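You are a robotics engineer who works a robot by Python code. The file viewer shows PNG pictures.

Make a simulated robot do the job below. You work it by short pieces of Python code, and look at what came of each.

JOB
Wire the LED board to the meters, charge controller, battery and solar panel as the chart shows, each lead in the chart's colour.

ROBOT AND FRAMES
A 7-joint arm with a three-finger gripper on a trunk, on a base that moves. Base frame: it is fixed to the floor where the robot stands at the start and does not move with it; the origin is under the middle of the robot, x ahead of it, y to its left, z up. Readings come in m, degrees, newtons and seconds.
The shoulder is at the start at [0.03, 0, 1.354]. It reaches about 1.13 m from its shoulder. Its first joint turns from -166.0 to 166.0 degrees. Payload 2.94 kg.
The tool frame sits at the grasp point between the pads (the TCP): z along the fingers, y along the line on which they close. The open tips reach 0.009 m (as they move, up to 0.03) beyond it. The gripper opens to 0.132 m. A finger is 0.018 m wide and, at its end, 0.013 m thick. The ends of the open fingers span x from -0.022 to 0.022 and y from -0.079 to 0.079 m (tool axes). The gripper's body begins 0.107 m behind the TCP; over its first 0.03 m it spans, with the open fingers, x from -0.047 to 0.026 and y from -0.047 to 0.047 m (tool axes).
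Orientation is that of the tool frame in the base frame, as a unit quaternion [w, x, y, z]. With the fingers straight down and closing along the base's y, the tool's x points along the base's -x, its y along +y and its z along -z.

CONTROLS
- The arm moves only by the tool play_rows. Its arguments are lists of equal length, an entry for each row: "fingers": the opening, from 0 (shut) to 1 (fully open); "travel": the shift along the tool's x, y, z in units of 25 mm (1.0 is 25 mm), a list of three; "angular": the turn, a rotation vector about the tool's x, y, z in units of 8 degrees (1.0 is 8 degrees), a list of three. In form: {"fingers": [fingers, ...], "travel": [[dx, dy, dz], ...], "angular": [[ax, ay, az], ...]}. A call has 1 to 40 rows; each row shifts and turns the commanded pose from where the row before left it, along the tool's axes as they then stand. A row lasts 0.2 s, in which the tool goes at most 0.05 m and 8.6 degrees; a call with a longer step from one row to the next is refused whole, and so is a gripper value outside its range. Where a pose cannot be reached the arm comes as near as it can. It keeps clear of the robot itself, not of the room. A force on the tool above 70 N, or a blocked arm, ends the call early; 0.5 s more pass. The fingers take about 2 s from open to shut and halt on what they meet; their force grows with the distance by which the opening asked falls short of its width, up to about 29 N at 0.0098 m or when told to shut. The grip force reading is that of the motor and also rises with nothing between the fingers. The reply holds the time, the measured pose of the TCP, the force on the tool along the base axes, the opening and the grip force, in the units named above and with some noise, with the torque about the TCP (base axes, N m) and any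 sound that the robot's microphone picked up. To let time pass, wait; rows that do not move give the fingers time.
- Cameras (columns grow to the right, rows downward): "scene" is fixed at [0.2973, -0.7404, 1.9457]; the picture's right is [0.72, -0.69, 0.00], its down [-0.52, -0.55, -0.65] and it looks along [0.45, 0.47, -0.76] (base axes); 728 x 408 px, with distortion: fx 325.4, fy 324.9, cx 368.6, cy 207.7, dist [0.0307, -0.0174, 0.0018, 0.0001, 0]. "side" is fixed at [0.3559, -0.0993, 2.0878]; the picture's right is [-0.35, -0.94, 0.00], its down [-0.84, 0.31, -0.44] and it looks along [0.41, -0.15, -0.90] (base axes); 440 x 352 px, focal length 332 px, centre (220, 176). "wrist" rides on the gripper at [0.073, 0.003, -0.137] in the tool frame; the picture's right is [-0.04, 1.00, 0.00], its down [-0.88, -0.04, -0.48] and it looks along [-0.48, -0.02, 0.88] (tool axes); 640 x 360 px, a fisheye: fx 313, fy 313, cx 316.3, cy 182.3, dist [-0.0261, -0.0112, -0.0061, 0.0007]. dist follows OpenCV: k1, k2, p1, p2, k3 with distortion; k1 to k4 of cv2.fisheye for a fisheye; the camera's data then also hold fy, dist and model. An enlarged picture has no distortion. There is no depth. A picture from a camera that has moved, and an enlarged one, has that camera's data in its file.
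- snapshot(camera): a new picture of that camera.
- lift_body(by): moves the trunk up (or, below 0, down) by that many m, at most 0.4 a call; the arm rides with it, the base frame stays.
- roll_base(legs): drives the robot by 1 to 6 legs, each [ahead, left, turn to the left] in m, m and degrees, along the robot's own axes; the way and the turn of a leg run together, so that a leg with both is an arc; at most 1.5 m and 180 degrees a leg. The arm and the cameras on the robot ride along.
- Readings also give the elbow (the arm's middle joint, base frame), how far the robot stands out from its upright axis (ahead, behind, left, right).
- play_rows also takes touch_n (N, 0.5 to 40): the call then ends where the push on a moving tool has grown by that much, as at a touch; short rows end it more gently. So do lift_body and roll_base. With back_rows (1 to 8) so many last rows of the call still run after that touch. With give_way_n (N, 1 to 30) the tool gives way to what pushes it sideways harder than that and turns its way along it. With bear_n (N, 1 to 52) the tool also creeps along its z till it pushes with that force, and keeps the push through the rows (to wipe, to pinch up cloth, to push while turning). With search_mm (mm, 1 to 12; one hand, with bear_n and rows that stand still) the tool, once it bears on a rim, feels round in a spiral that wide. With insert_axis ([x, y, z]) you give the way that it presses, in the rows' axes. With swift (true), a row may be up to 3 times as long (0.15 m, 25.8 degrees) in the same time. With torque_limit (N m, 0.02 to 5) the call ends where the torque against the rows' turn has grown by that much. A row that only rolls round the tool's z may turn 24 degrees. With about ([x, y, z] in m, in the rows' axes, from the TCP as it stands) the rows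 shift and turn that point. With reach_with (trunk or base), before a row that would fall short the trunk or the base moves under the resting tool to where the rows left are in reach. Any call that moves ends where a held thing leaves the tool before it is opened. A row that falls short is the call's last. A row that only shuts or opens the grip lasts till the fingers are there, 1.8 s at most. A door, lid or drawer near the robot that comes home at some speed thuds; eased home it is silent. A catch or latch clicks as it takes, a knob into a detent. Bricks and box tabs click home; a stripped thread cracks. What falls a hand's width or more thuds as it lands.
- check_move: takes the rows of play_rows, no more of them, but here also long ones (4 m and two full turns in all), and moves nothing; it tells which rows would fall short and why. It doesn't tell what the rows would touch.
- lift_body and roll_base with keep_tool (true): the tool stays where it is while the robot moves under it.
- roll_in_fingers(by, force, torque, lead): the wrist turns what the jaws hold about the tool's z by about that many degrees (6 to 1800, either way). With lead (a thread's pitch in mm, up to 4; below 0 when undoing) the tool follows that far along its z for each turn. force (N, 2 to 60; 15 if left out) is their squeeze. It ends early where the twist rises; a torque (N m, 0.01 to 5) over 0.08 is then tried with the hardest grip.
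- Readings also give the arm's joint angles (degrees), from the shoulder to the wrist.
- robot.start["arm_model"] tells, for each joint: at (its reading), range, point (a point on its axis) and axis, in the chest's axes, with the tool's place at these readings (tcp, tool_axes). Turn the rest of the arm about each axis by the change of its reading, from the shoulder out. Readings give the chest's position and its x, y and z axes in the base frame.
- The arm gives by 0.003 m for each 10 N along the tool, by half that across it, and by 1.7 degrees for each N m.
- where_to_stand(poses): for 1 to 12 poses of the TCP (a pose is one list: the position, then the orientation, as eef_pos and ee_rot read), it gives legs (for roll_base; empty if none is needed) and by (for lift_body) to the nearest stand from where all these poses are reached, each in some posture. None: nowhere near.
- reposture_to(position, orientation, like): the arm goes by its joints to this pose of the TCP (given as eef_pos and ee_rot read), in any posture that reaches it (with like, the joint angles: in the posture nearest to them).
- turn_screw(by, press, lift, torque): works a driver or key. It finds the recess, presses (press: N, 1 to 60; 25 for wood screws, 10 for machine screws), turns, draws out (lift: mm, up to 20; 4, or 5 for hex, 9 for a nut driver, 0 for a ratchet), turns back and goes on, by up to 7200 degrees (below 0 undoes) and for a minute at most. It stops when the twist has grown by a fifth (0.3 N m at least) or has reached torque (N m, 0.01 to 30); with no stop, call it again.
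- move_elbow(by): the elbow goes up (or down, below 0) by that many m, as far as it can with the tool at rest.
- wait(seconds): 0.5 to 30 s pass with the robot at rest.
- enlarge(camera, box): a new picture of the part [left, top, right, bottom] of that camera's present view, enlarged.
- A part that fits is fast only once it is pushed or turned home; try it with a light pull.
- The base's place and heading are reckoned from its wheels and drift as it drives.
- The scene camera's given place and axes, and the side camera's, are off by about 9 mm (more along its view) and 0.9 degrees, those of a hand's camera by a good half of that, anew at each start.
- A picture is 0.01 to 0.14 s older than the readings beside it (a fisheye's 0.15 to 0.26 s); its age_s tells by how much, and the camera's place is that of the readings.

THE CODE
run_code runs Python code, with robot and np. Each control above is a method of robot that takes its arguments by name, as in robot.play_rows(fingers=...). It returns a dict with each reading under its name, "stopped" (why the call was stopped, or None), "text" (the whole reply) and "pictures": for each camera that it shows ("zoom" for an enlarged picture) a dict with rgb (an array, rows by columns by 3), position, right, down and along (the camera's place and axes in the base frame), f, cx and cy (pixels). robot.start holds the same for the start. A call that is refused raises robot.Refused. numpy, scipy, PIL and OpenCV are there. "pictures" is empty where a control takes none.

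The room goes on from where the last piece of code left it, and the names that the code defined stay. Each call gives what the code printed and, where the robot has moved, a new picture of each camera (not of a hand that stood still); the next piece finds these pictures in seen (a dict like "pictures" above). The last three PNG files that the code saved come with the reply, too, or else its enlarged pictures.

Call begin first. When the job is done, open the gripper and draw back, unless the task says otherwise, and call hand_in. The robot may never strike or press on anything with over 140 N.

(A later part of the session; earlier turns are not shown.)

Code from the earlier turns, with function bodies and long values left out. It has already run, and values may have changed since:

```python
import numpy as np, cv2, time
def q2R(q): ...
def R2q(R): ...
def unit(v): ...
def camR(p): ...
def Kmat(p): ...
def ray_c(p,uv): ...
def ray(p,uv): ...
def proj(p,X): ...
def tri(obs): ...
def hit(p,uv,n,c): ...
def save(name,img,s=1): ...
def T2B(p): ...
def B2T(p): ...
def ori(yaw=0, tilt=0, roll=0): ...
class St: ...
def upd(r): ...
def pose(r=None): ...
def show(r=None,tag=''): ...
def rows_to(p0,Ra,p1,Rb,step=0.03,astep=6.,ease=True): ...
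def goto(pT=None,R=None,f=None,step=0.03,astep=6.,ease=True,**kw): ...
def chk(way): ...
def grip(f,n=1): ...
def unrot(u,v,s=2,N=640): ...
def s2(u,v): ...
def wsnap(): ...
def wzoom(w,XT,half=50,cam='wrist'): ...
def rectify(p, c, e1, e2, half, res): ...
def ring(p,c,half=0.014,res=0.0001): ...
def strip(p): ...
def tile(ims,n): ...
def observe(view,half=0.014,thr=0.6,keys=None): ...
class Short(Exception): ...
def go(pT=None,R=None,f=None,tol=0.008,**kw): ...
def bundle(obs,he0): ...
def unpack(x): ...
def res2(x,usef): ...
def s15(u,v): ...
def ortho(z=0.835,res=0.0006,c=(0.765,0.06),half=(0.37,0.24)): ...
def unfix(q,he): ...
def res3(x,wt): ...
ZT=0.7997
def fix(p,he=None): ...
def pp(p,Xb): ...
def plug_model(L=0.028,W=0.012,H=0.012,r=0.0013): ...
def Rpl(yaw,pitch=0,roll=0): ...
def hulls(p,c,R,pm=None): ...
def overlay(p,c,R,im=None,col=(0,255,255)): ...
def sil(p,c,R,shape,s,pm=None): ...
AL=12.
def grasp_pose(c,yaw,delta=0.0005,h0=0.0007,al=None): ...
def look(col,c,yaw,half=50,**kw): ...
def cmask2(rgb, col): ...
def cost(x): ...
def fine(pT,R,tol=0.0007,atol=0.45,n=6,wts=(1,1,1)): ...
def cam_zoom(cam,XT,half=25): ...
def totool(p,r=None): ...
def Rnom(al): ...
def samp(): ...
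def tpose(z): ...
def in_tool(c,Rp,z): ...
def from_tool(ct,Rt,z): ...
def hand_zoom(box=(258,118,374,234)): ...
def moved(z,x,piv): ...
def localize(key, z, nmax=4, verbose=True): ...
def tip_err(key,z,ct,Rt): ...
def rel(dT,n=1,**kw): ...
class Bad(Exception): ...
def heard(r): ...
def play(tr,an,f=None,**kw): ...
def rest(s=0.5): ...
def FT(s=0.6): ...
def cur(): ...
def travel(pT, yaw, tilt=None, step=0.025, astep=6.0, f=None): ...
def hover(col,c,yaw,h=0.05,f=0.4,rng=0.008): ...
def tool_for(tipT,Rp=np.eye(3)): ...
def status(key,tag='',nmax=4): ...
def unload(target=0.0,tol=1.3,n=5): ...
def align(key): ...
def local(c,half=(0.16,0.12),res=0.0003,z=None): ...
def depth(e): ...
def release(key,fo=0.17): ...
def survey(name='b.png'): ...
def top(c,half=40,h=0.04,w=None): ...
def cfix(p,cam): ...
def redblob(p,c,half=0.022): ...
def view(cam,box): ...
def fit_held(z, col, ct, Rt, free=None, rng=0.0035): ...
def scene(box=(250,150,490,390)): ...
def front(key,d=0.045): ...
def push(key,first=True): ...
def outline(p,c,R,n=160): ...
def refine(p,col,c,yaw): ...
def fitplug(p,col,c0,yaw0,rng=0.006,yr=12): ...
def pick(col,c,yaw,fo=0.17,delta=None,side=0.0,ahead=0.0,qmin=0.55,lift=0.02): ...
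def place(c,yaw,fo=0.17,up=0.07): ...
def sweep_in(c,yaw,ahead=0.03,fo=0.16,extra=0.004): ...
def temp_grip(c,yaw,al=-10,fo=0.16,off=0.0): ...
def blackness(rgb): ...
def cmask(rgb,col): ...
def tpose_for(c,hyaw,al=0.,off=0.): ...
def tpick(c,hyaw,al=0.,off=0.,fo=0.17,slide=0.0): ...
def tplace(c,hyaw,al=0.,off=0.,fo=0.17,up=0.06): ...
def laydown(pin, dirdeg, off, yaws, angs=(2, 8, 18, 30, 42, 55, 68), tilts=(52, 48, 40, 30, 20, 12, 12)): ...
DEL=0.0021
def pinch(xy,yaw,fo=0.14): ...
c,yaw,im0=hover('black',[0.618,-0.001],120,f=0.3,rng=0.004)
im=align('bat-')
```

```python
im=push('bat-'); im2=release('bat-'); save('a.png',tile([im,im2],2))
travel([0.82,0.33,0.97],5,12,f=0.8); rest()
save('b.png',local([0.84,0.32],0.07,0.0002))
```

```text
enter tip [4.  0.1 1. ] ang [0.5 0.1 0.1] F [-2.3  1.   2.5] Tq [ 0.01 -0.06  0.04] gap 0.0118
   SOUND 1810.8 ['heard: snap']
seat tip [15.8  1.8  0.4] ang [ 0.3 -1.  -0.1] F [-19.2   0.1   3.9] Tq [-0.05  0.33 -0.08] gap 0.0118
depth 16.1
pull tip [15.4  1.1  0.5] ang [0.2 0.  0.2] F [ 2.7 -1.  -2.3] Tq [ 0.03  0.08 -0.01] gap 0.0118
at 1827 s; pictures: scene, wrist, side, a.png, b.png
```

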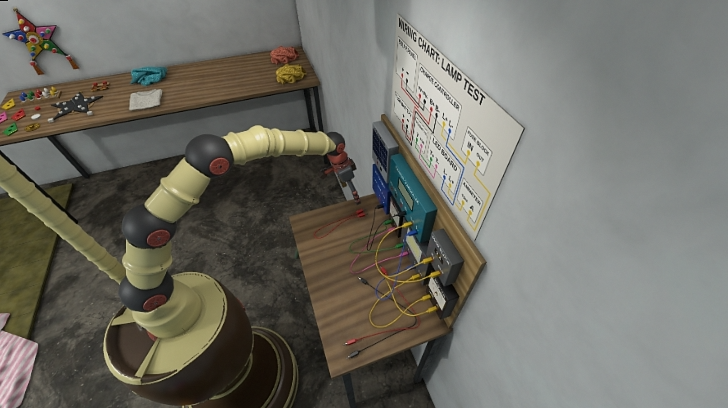

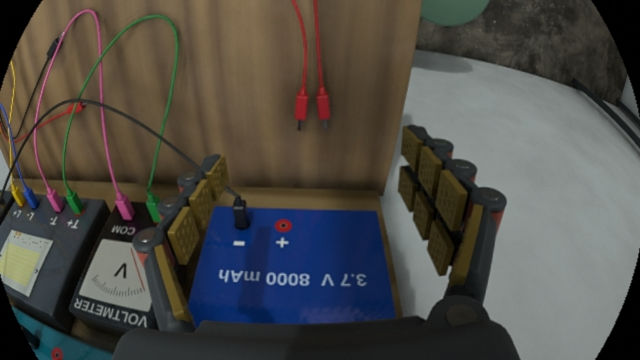

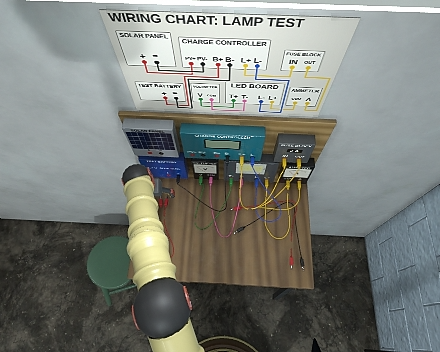

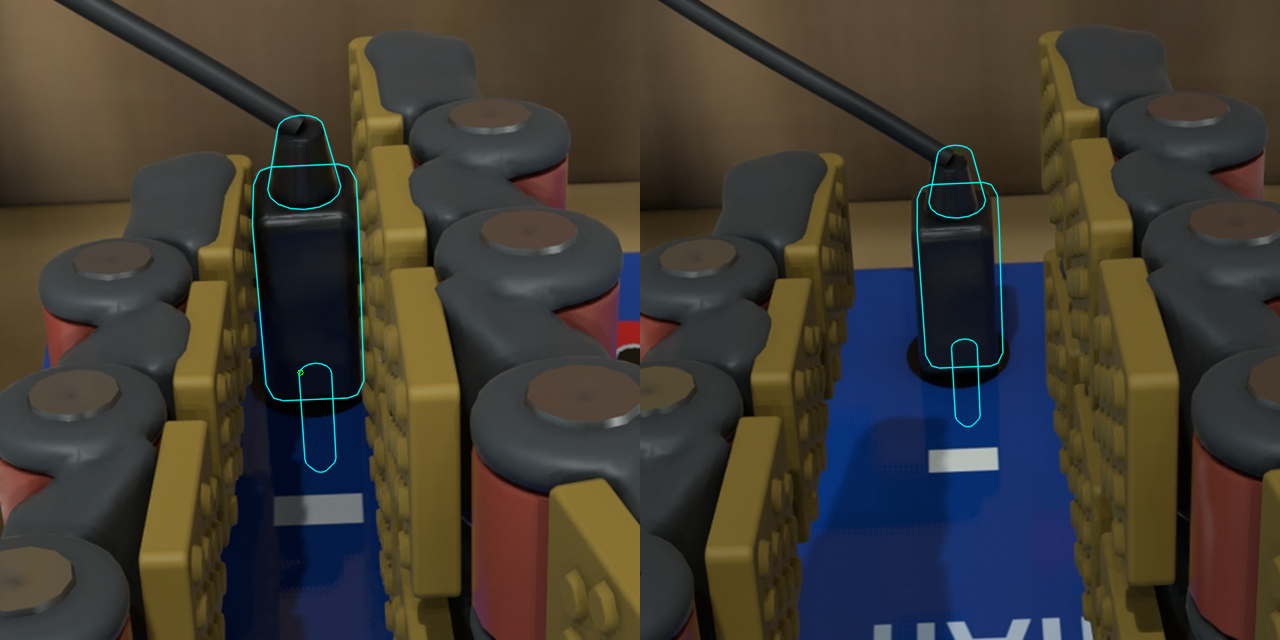

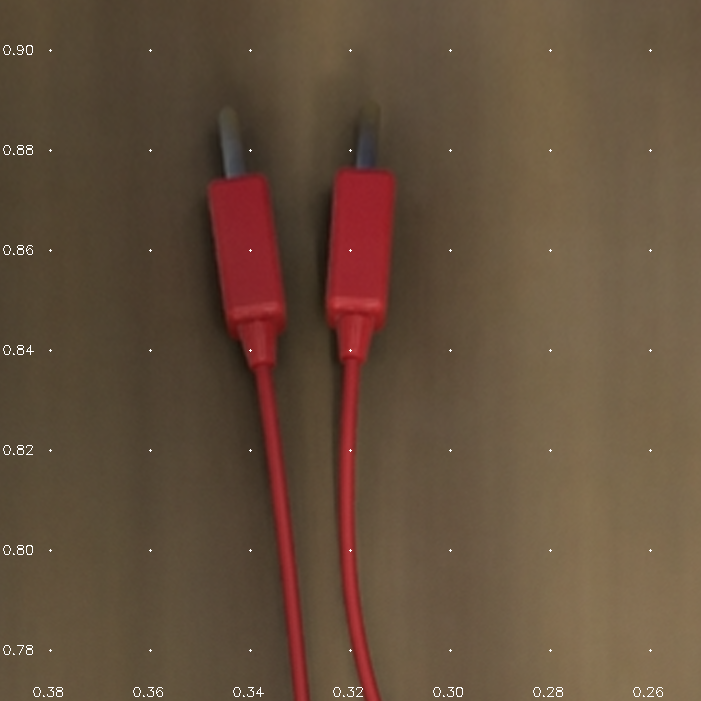

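```python
c,yaw,im0=hover('red',[0.858,0.3405],8,f=0.26,rng=0.004)
def spread(c,yaw,stages=(0.038,0.023,0.008),fo=0.16,fw_=0.38,side=0.002):
    fw=np.array([np.cos(np.radians(yaw)),np.sin(np.radians(yaw)),0]); nrm=np.array([-fw[1],fw[0],0])
    p,R=grasp_pose(c,yaw,DEL); p=p+nrm*side; grip(fo)
    travel(p+fw*stages[0]+[0,0,0.02],yaw,step=0.012); fine(p+fw*stages[0]+[0,0,0.016],ori(yaw,AL),n=3)
    r=rel([0,0,-0.022],14,touch_n=2.5); dz=cur()[0][2]-p[2]; print('dz %.1f'%(dz*1000))
    if dz>0.003: raise Bad('stands high')
    rel([0,0,0.0012])
    for i,s in enumerate(stages):
        if i: rel(fw*(s-stages[i-1]),6)
        grip(fw_); grip(fo)
    rel([0,0,0.02],3); rel([0,0,0.02]-fw*stages[-1],2); rest()
spread(c,yaw)
c,yaw,z=look('red',c,yaw,rng=0.003,yr=6); save('a.png',tile([im0,overlay(z,c,Rpl(yaw))],2))
```

```text
plug red [0.8577 0.3408 0.8057] 8.0 fill 0.97
dz -2.0
plug red [0.8574 0.3412 0.8057] 8.1 fill 0.97
at 1851 s; pictures: scene, wrist, side, a.png
```

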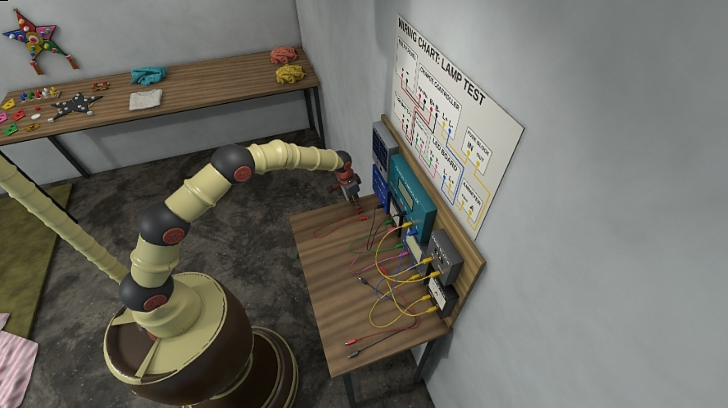

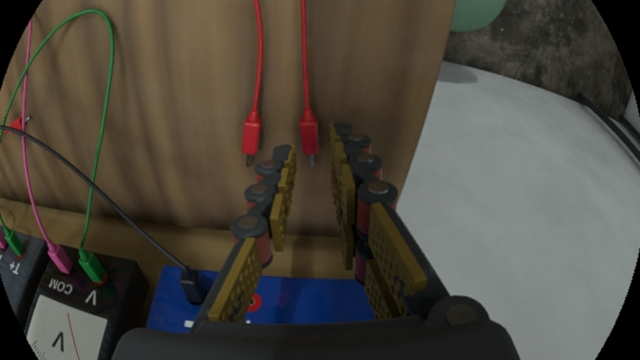

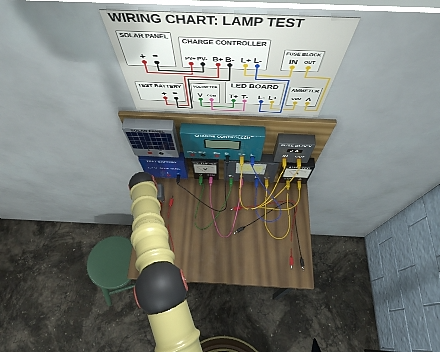

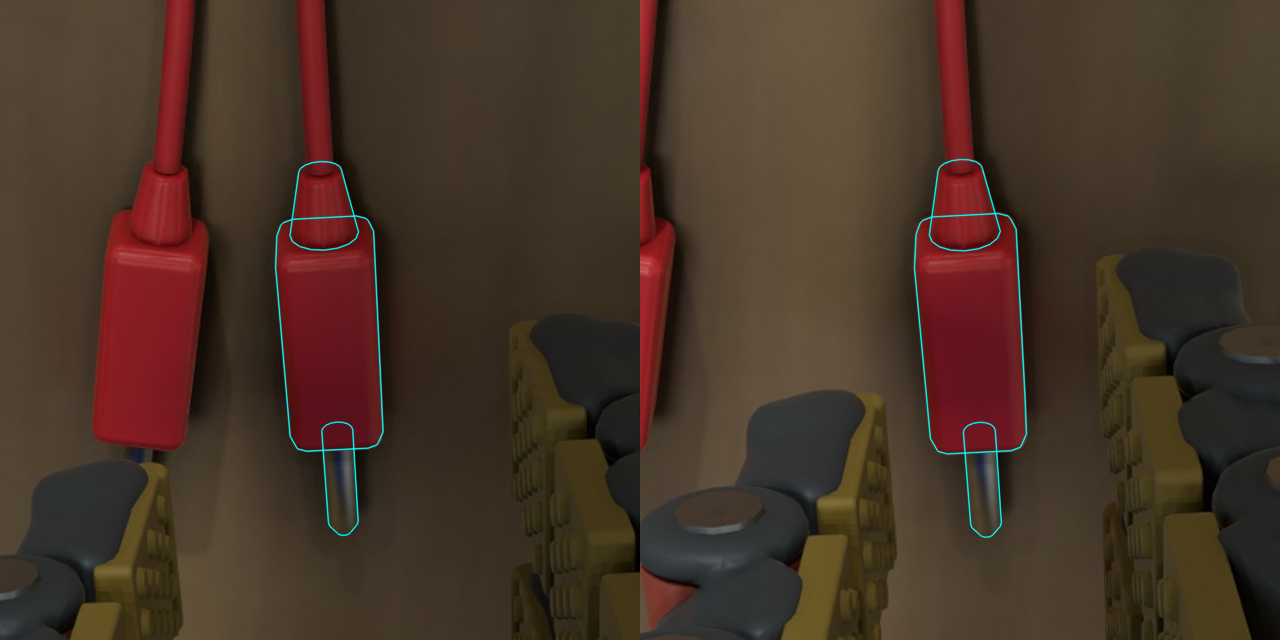

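```python
c2,yaw2,z=look('red',[0.858,0.299,ZT+0.006],2,rng=0.008)
c,yaw,im0=hover('red',c2,yaw2,f=0.24,rng=0.003)
im=pick('red',c,yaw); save('a.png',tile([im0,im],2))
```

```text
plug red [0.8606 0.2981 0.8057] -7.2 fill 0.97
plug red [0.8605 0.2978 0.8057] -7.1 fill 0.97
at table: along 0.6 across -0.4 dz 0.7 eefz 0.8335 fit 0.97
gap 0.0121 grip 28.6 F [ 0.2 -0.5 -0.1]
held [-0.0094 -0.0001  0.0302] [-0.7  0. ] 3.05 gap 0.0121
at 1864 s; pictures: scene, wrist, side, a.png
```

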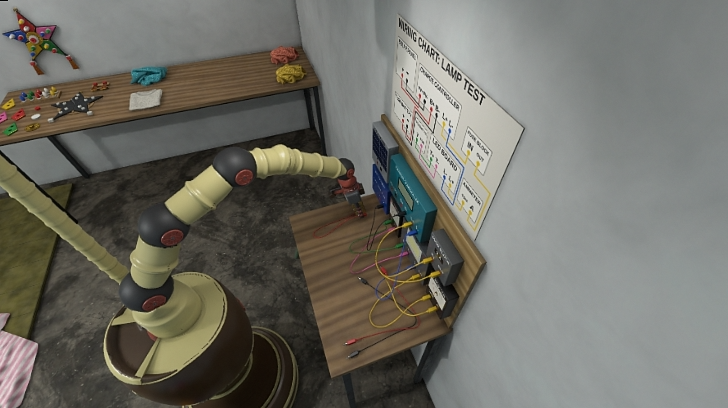

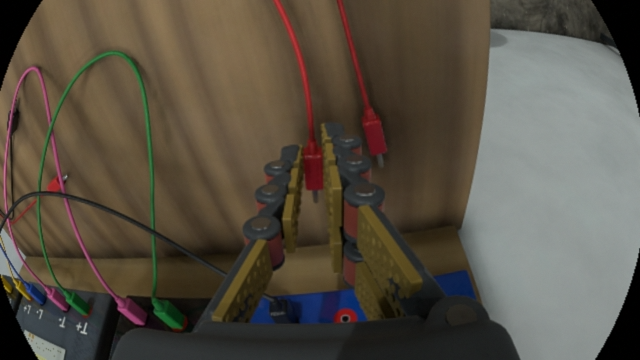

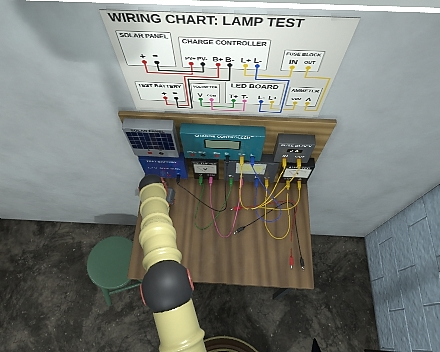

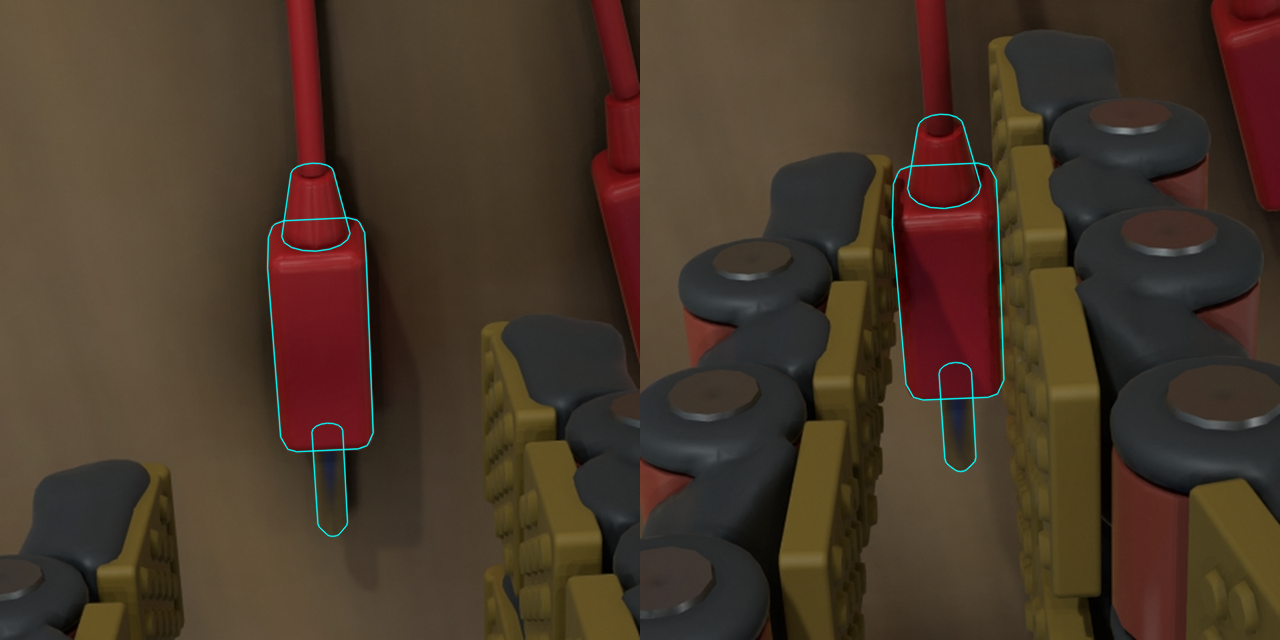

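```python
travel([0.80,0.29,1.00],-5,step=0.014)
travel([0.77,0.14,1.13],0,step=0.014)
travel(front('B+'),0,step=0.012)
save('b.png',scene(),1.3)
im=align('B+'); save('a.png',im)
```

```text
in hand [0.1 0. ] 2.86
far tip [-15.4   2.5   0. ] ang [-0.1  0.  -0.1] F [0.4 0.5 0.1] Tq [-0.04  0.04  0.01] gap 0.0121
near tip [-5.  -0.6  0.1] ang [-0.1 -0.  -0.1] F [-0.3  0.6 -0.4] Tq [-0.   -0.02  0.02] gap 0.0121
near tip [-3.   0.   0.8] ang [-0.   0.  -0.1] F [ 0.1 -0.5 -0.1] Tq [-0.01 -0.03  0.01] gap 0.0121
at 1879 s; pictures: scene, wrist, side, b.png, a.png
```

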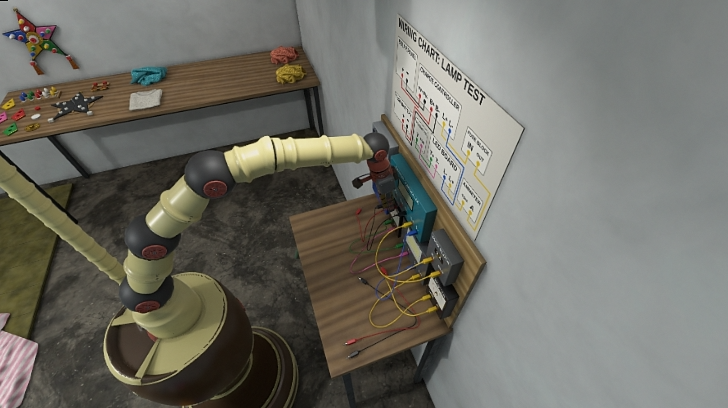

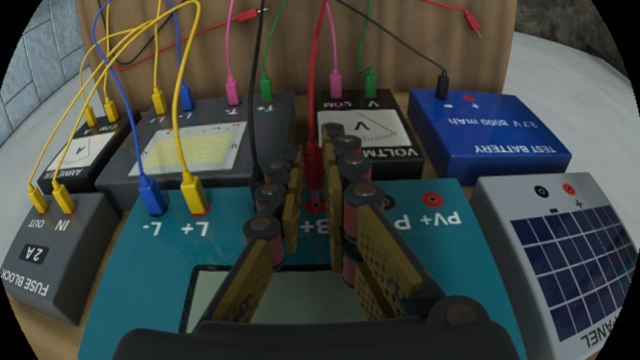

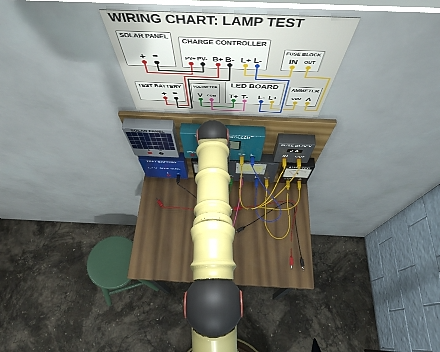

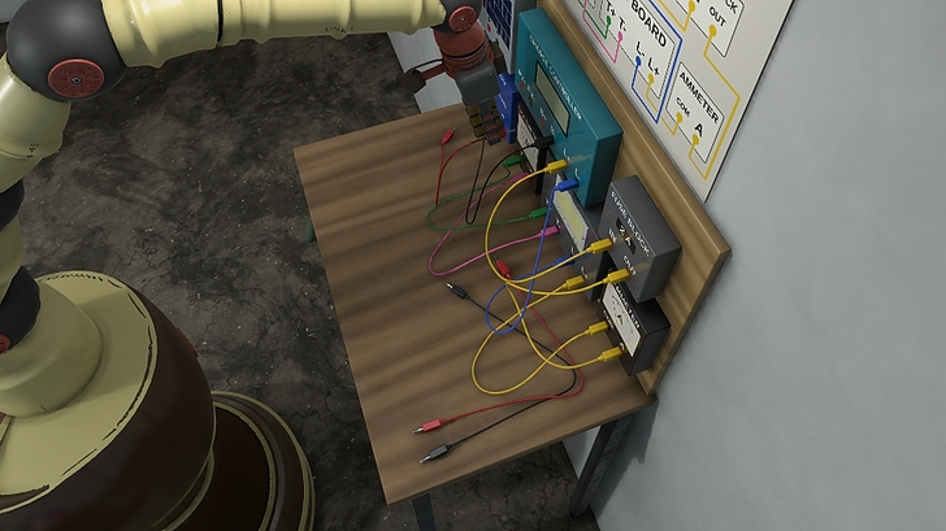

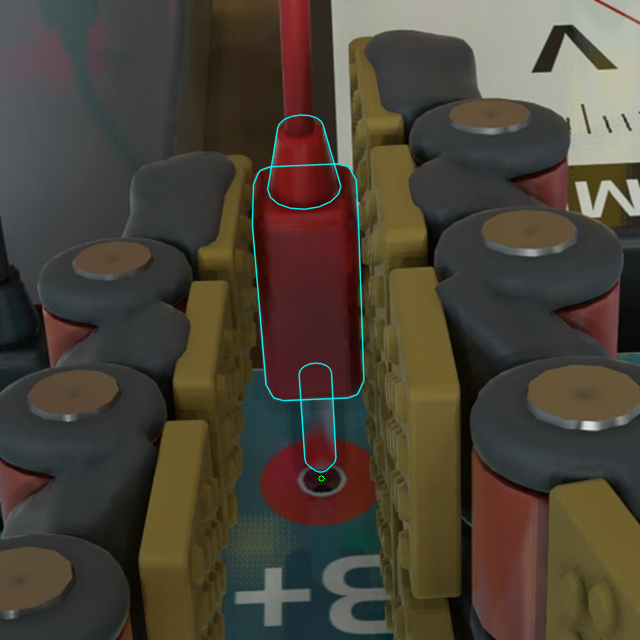

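```python
im=push('B+'); im2=release('B+'); save('a.png',tile([im,im2],2))
travel([0.81,0.14,1.18],0,12)
travel([0.80,0.33,1.10],20,12,f=0.3); travel([0.81,0.33,0.98],30,12); rest()
save('b.png',local([0.84,0.32],0.07,0.0002)); save('c.png',scene((320,180,420,280)),1.3)
```

```text
enter tip [2.9 0.  1.1] ang [-0.1  0.2 -0.1] F [-1.5 -0.2  1.8] Tq [ 0.01 -0.01 -0.02] gap 0.0121
   SOUND 1887.1 ['heard: snap']
seat tip [15.1 -0.   1.3] ang [-0.2 -0.8 -0.3] F [-20.9  -2.6   2.4] Tq [-0.04  0.4  -0.06] gap 0.0121
depth 16.2
pull tip [16.4  0.5 -0.2] ang [0.1 0.2 0.2] F [ 3.4  0.1 -1.5] Tq [ 0.02 -0.02  0.  ] gap 0.0121
at 1912 s; pictures: scene, wrist, side, a.png, b.png, c.png
```

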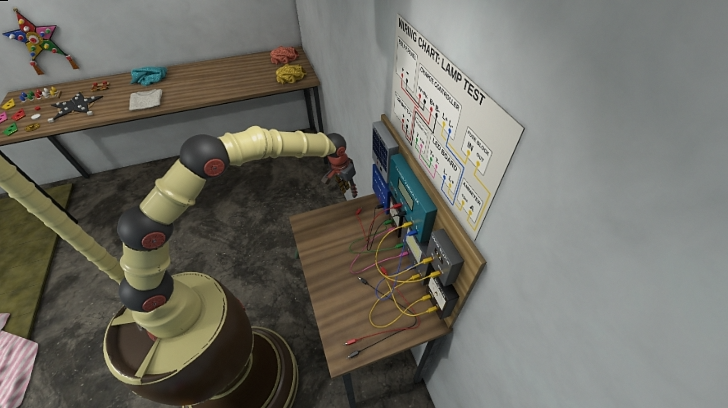

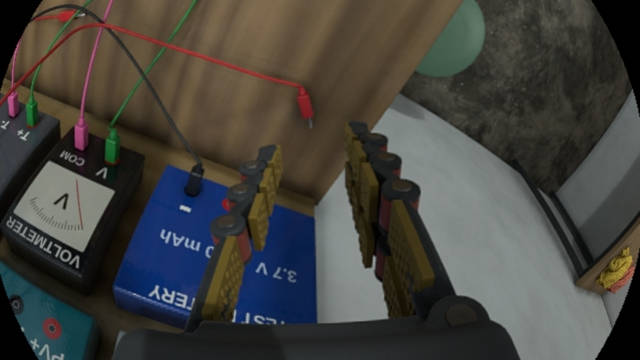

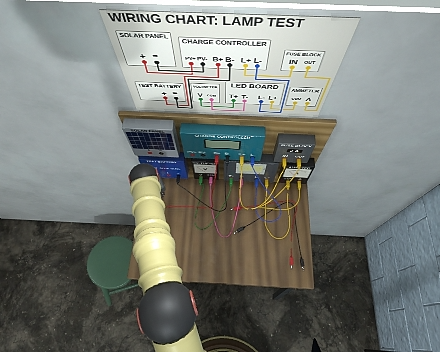

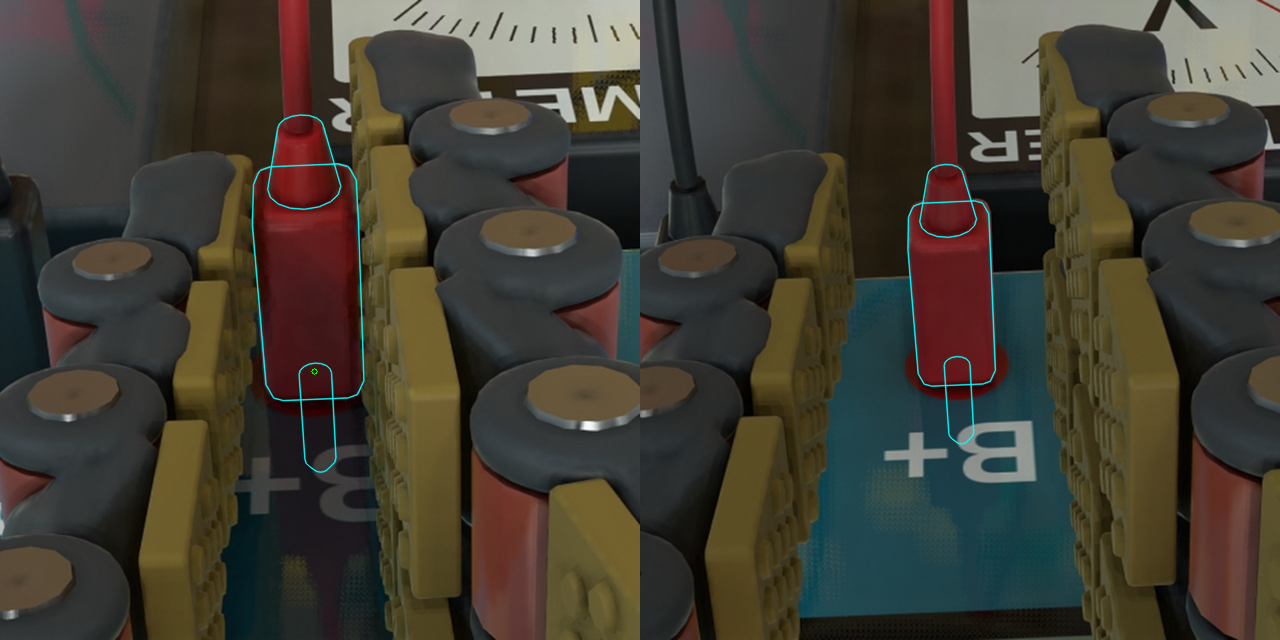

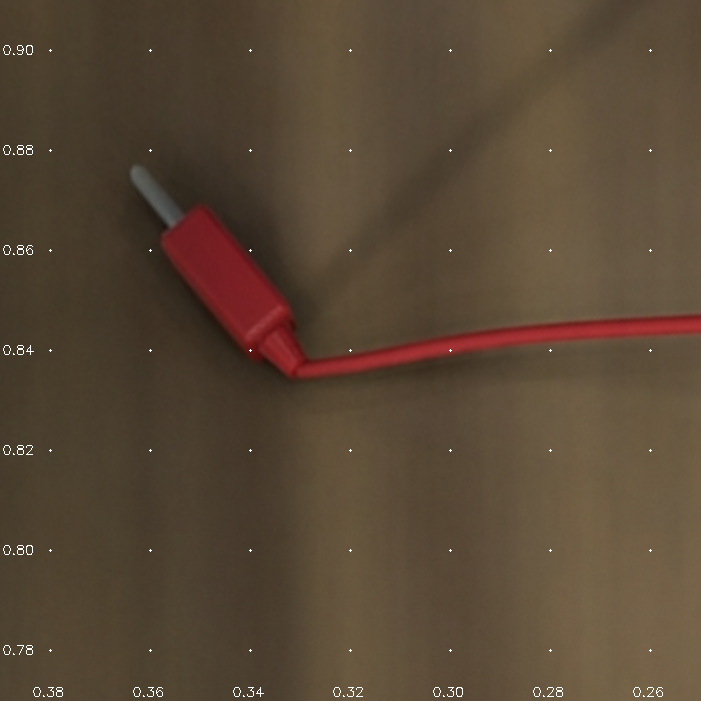

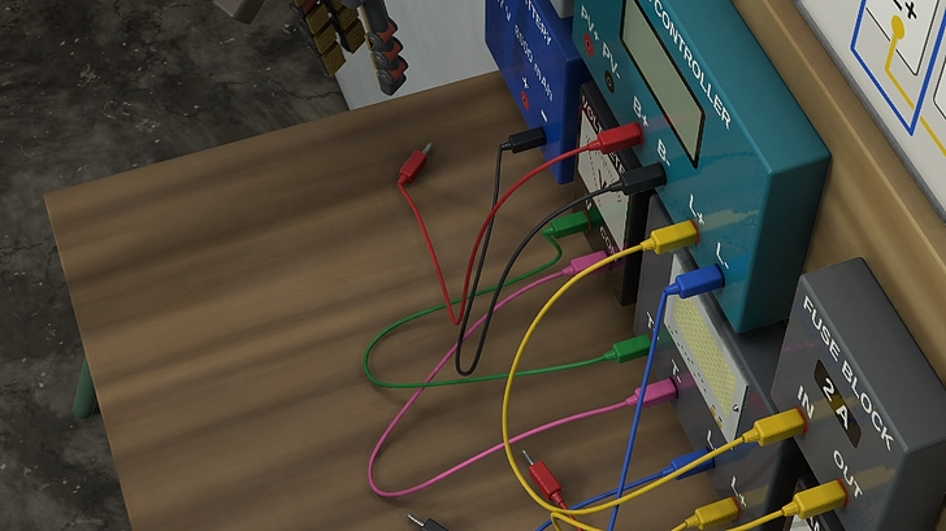

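```python
c,yaw,im0=hover('red',[0.853,0.344],38,f=0.26,rng=0.004)
im=pick('red',c,yaw); save('a.png',tile([im0,im],2))
travel([0.82,0.33,0.93],15,step=0.012)
travel(front('bat+'),0,step=0.01)
im=align('bat+'); save('b.png',im)
```

```text
plug red [0.8527 0.3448 0.8057] 39.7 fill 0.964
at table: along 0.0 across 0.7 dz -0.3 eefz 0.8329 fit 0.96
gap 0.0121 grip 28.7 F [-0.4 -0.2  0.4]
held [-0.01   -0.0001  0.0304] [0.2 0. ] 1.85 gap 0.0121
in hand [0.3 0. ] 3.92
far tip [-16.1   0.8   0.6] ang [-0.1 -0.   0.1] F [ 0.3  0.1 -0.5] Tq [0.02 0.01 0.  ] gap 0.0121
near tip [-4.2  0.2  0.4] ang [-0.3  0.   0.1] F [ 0.4  0.7 -0.6] Tq [-0.01  0.04 -0.01] gap 0.0121
at 1933 s; pictures: scene, wrist, side, a.png, b.png
```

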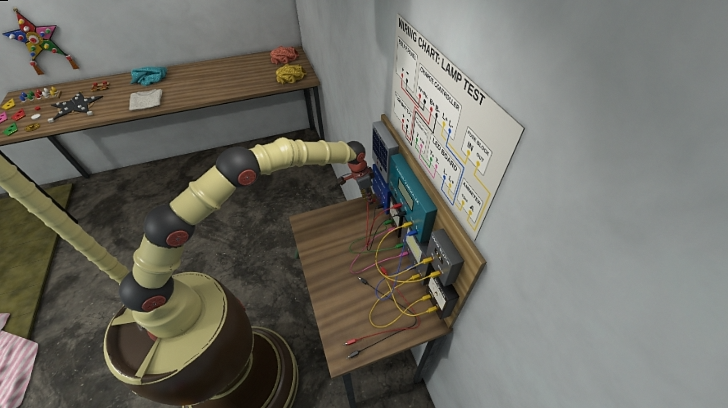

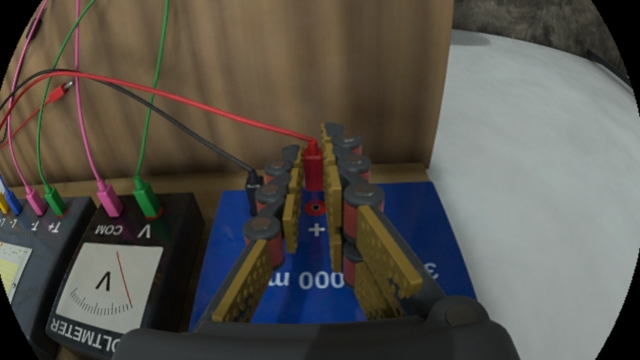

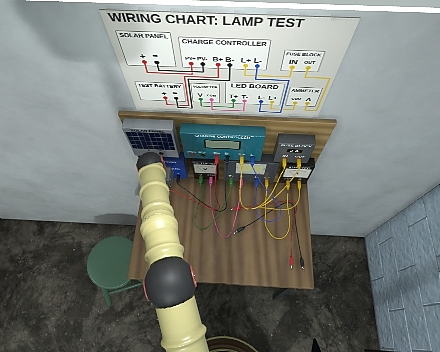

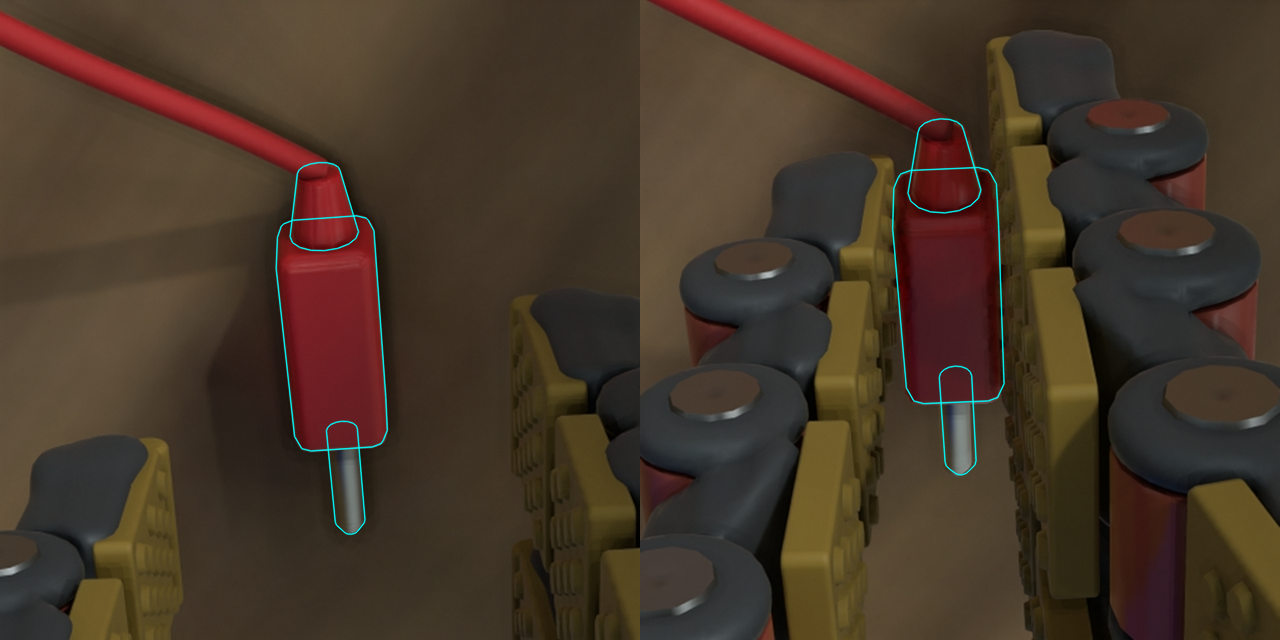

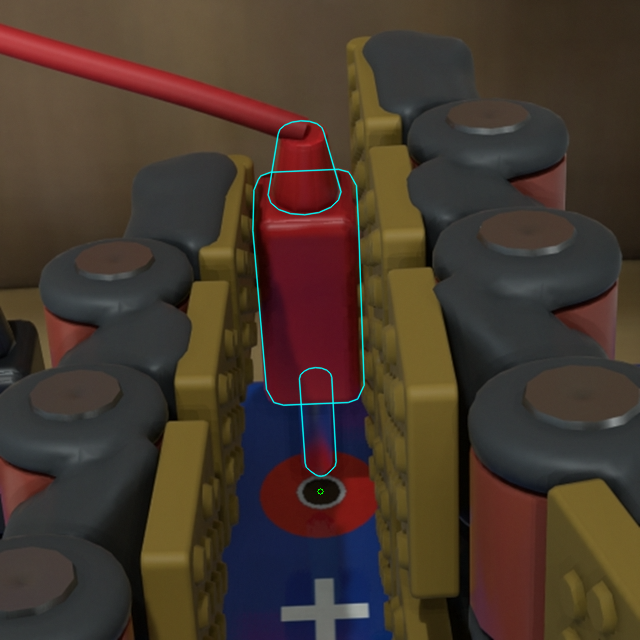

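```python
im=push('bat+'); im2=release('bat+'); save('a.png',tile([im,im2],2))
travel([0.78,0.31,1.10],0,12)
survey(); save('c.png',scene(),1.3)
```

```text
enter tip [ 3.4 -0.   0.1] ang [-0.1  0.1  0.1] F [-1.5 -0.5  1.3] Tq [ 0.03 -0.03  0.02] gap 0.0121
   SOUND 1941.1 ['heard: snap']
seat tip [15.8  1.4  0.4] ang [ 0.1 -0.9 -0.1] F [-16.1   0.5   3.4] Tq [0.01 0.28 0.03] gap 0.0121
depth 16.1
pull tip [16.8  0.3  0.7] ang [ 0.  -0.   0.1] F [ 3.3 -0.6 -1. ] Tq [-0.03 -0.03 -0.02] gap 0.0121
at 1970 s; pictures: scene, wrist, side, a.png, b.png, c.png
```

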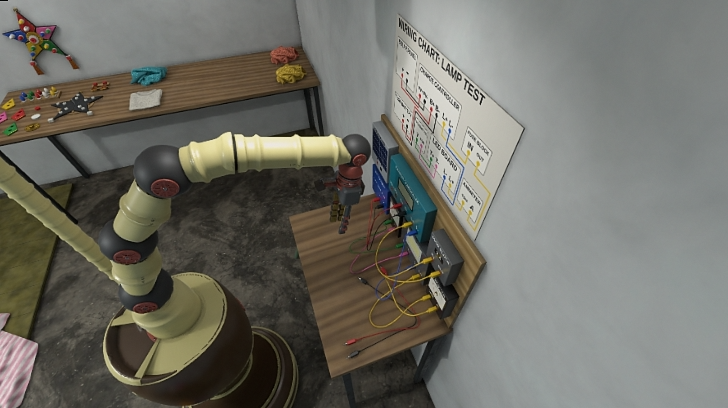

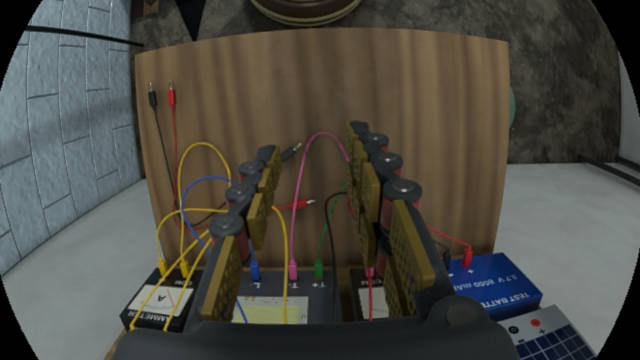

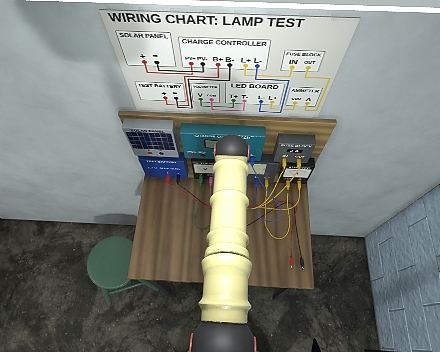

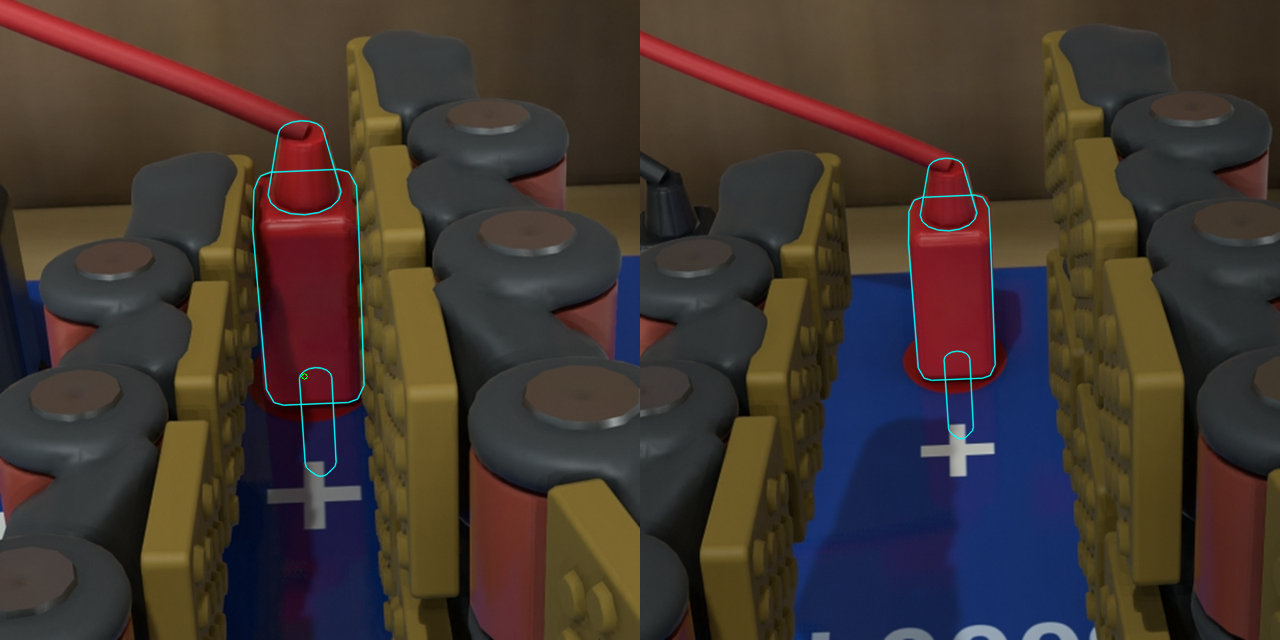

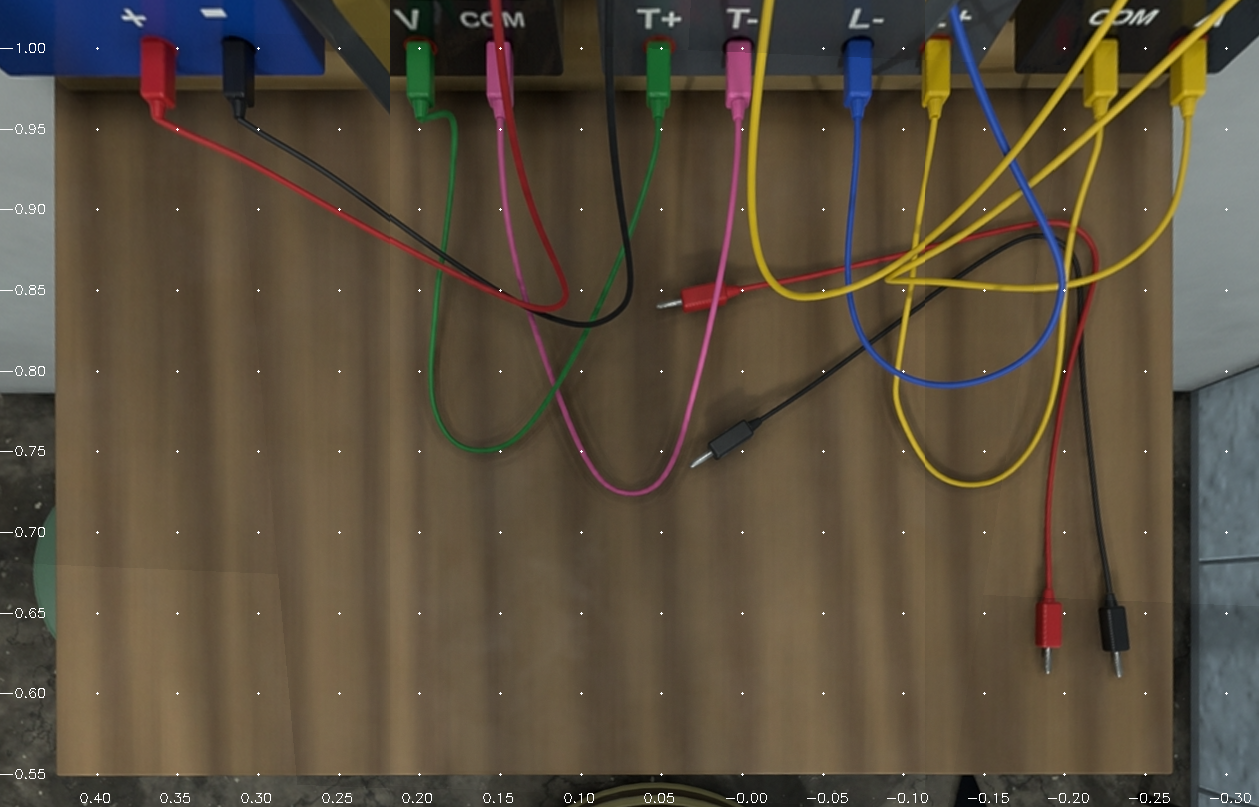

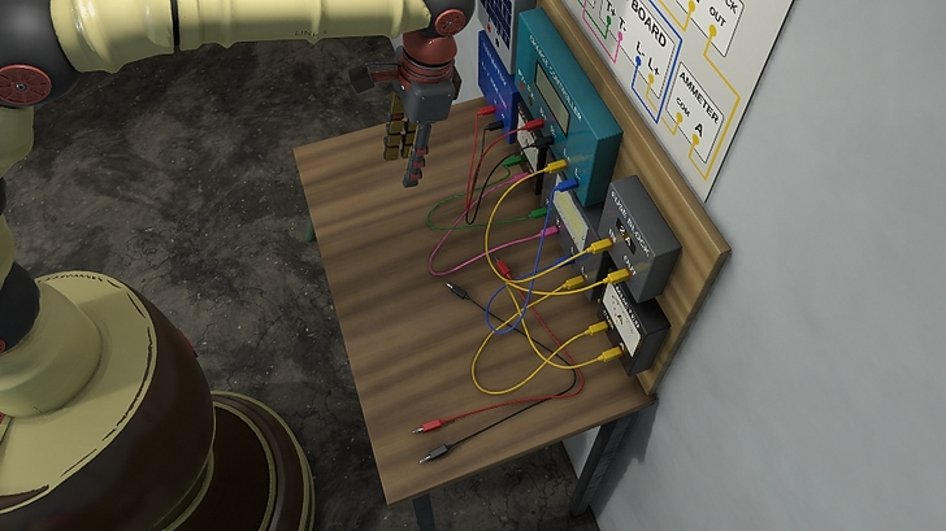

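```python
travel([0.64,-0.10,1.08],-90,12,f=0.26)
travel([0.65,-0.188,0.98],-179,12)
c,yaw,im0=hover('red',[0.642,-0.188],-179,f=0.26,rng=0.004)
im=pick('red',c,yaw); save('a.png',tile([im0,im],2))
print(chk([([0.50,-0.24,0.92],ori(-160,12)),([0.45,-0.26,1.05],ori(-150,12)),([0.45,-0.24,1.18],ori(-120,12))])['text'])
```

```text
plug red [ 0.6413 -0.1884  0.8057] -180.9 fill 0.946
at table: along 1.0 across -1.0 dz 0.3 eefz 0.8332 fit 0.96
at table: along -1.0 across 0.9 dz -0.1 eefz 0.8328 fit 0.96
at table: along -0.5 across -0.1 dz 0.5 eefz 0.8340 fit 0.96
gap 0.012 grip 28.8 F [ 0.5  0.2 -0.6]
held [-0.0086 -0.0001  0.0299] [-0.8  0. ] 2.84 gap 0.012
every row is in reach
at 2000 s; pictures: scene, wrist, side, a.png
```

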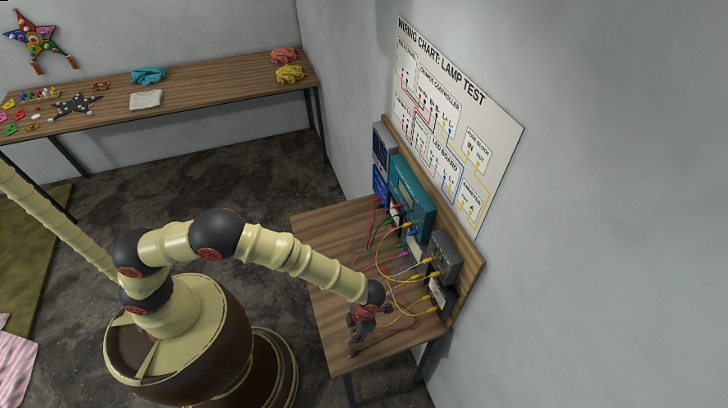

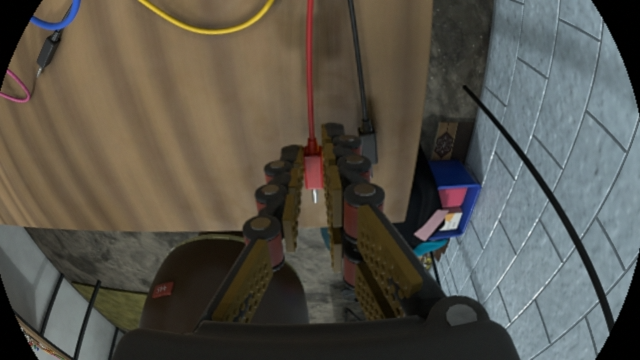

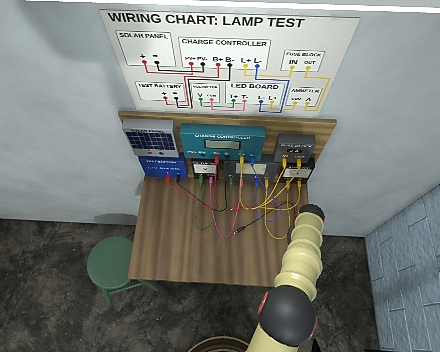

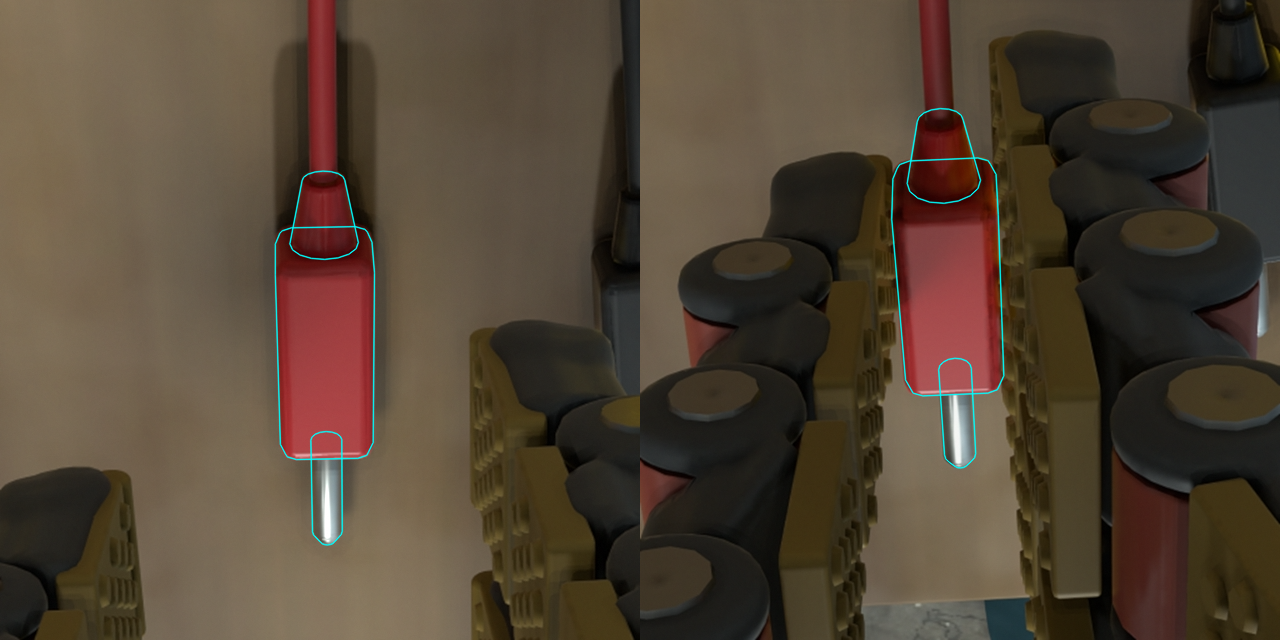

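```python
travel([0.56,-0.19,0.865],-175,step=0.008)
travel([0.49,-0.21,0.89],-160,step=0.008); a=scene((320,230,450,370))
r=rel([-0.05,-0.03,0.04],10,touch_n=3); show(); b=scene((320,230,450,370))
save('a.png',tile([a,b],2))
```

```text
t 2009.2 pT [ 0.441  -0.2344  0.9287] yaw/roll/tilt [-160.2   -0.    12.2] FT [-0.4  0.5  0.8] gap 0.012 grip 29.0 stop None
at 2009 s; pictures: scene, wrist, side, a.png
```

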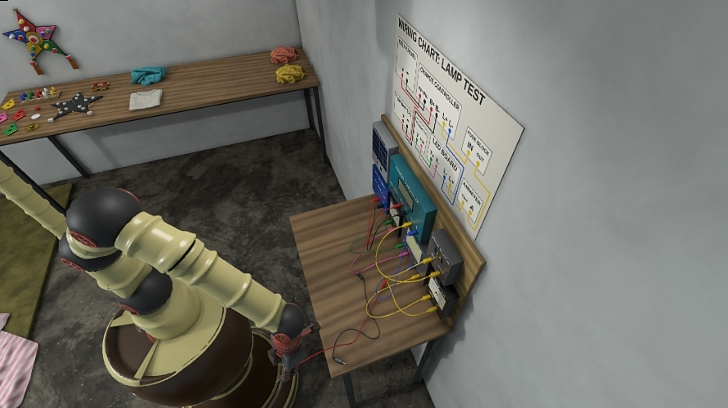

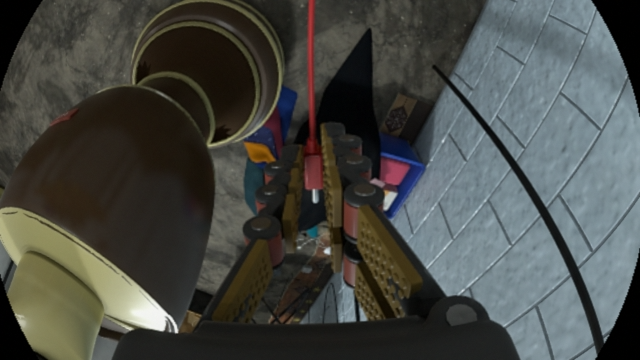

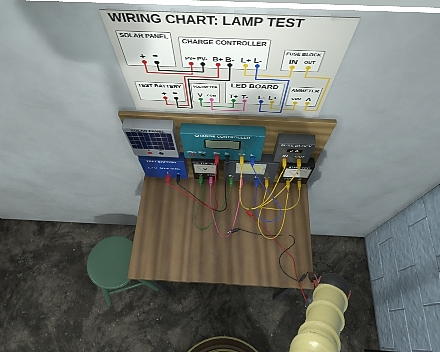

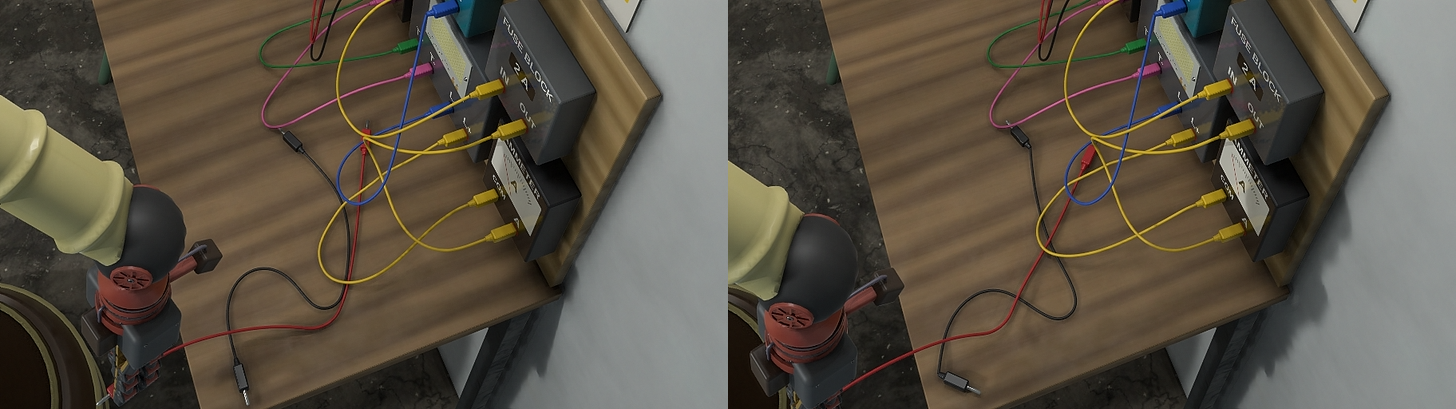

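```python
r=rel([0.02,0.02,0.10],12,touch_n=3); show(); a=scene((320,230,450,370))
r=rel([0.0,0.02,0.08],10,touch_n=3); show(); b=scene((320,230,450,370))
save('a.png',tile([a,b],2)); save('b.png',view('side',(215,180,325,290))['rgb'],2)
```

```text
t 2013.9 pT [ 0.4605 -0.2188  1.0293] yaw/roll/tilt [-160.2   -0.    12.2] FT [0.3 0.7 0.1] gap 0.012 grip 28.8 stop None
 t 2017.5 pT [ 0.4601 -0.1978  1.1106] yaw/roll/tilt [-160.2    0.1   12.2] FT [ 0.   0.4 -0.5] gap 0.012 grip 28.6 stop None
at 2018 s; pictures: scene, wrist, side, a.png, b.png
```

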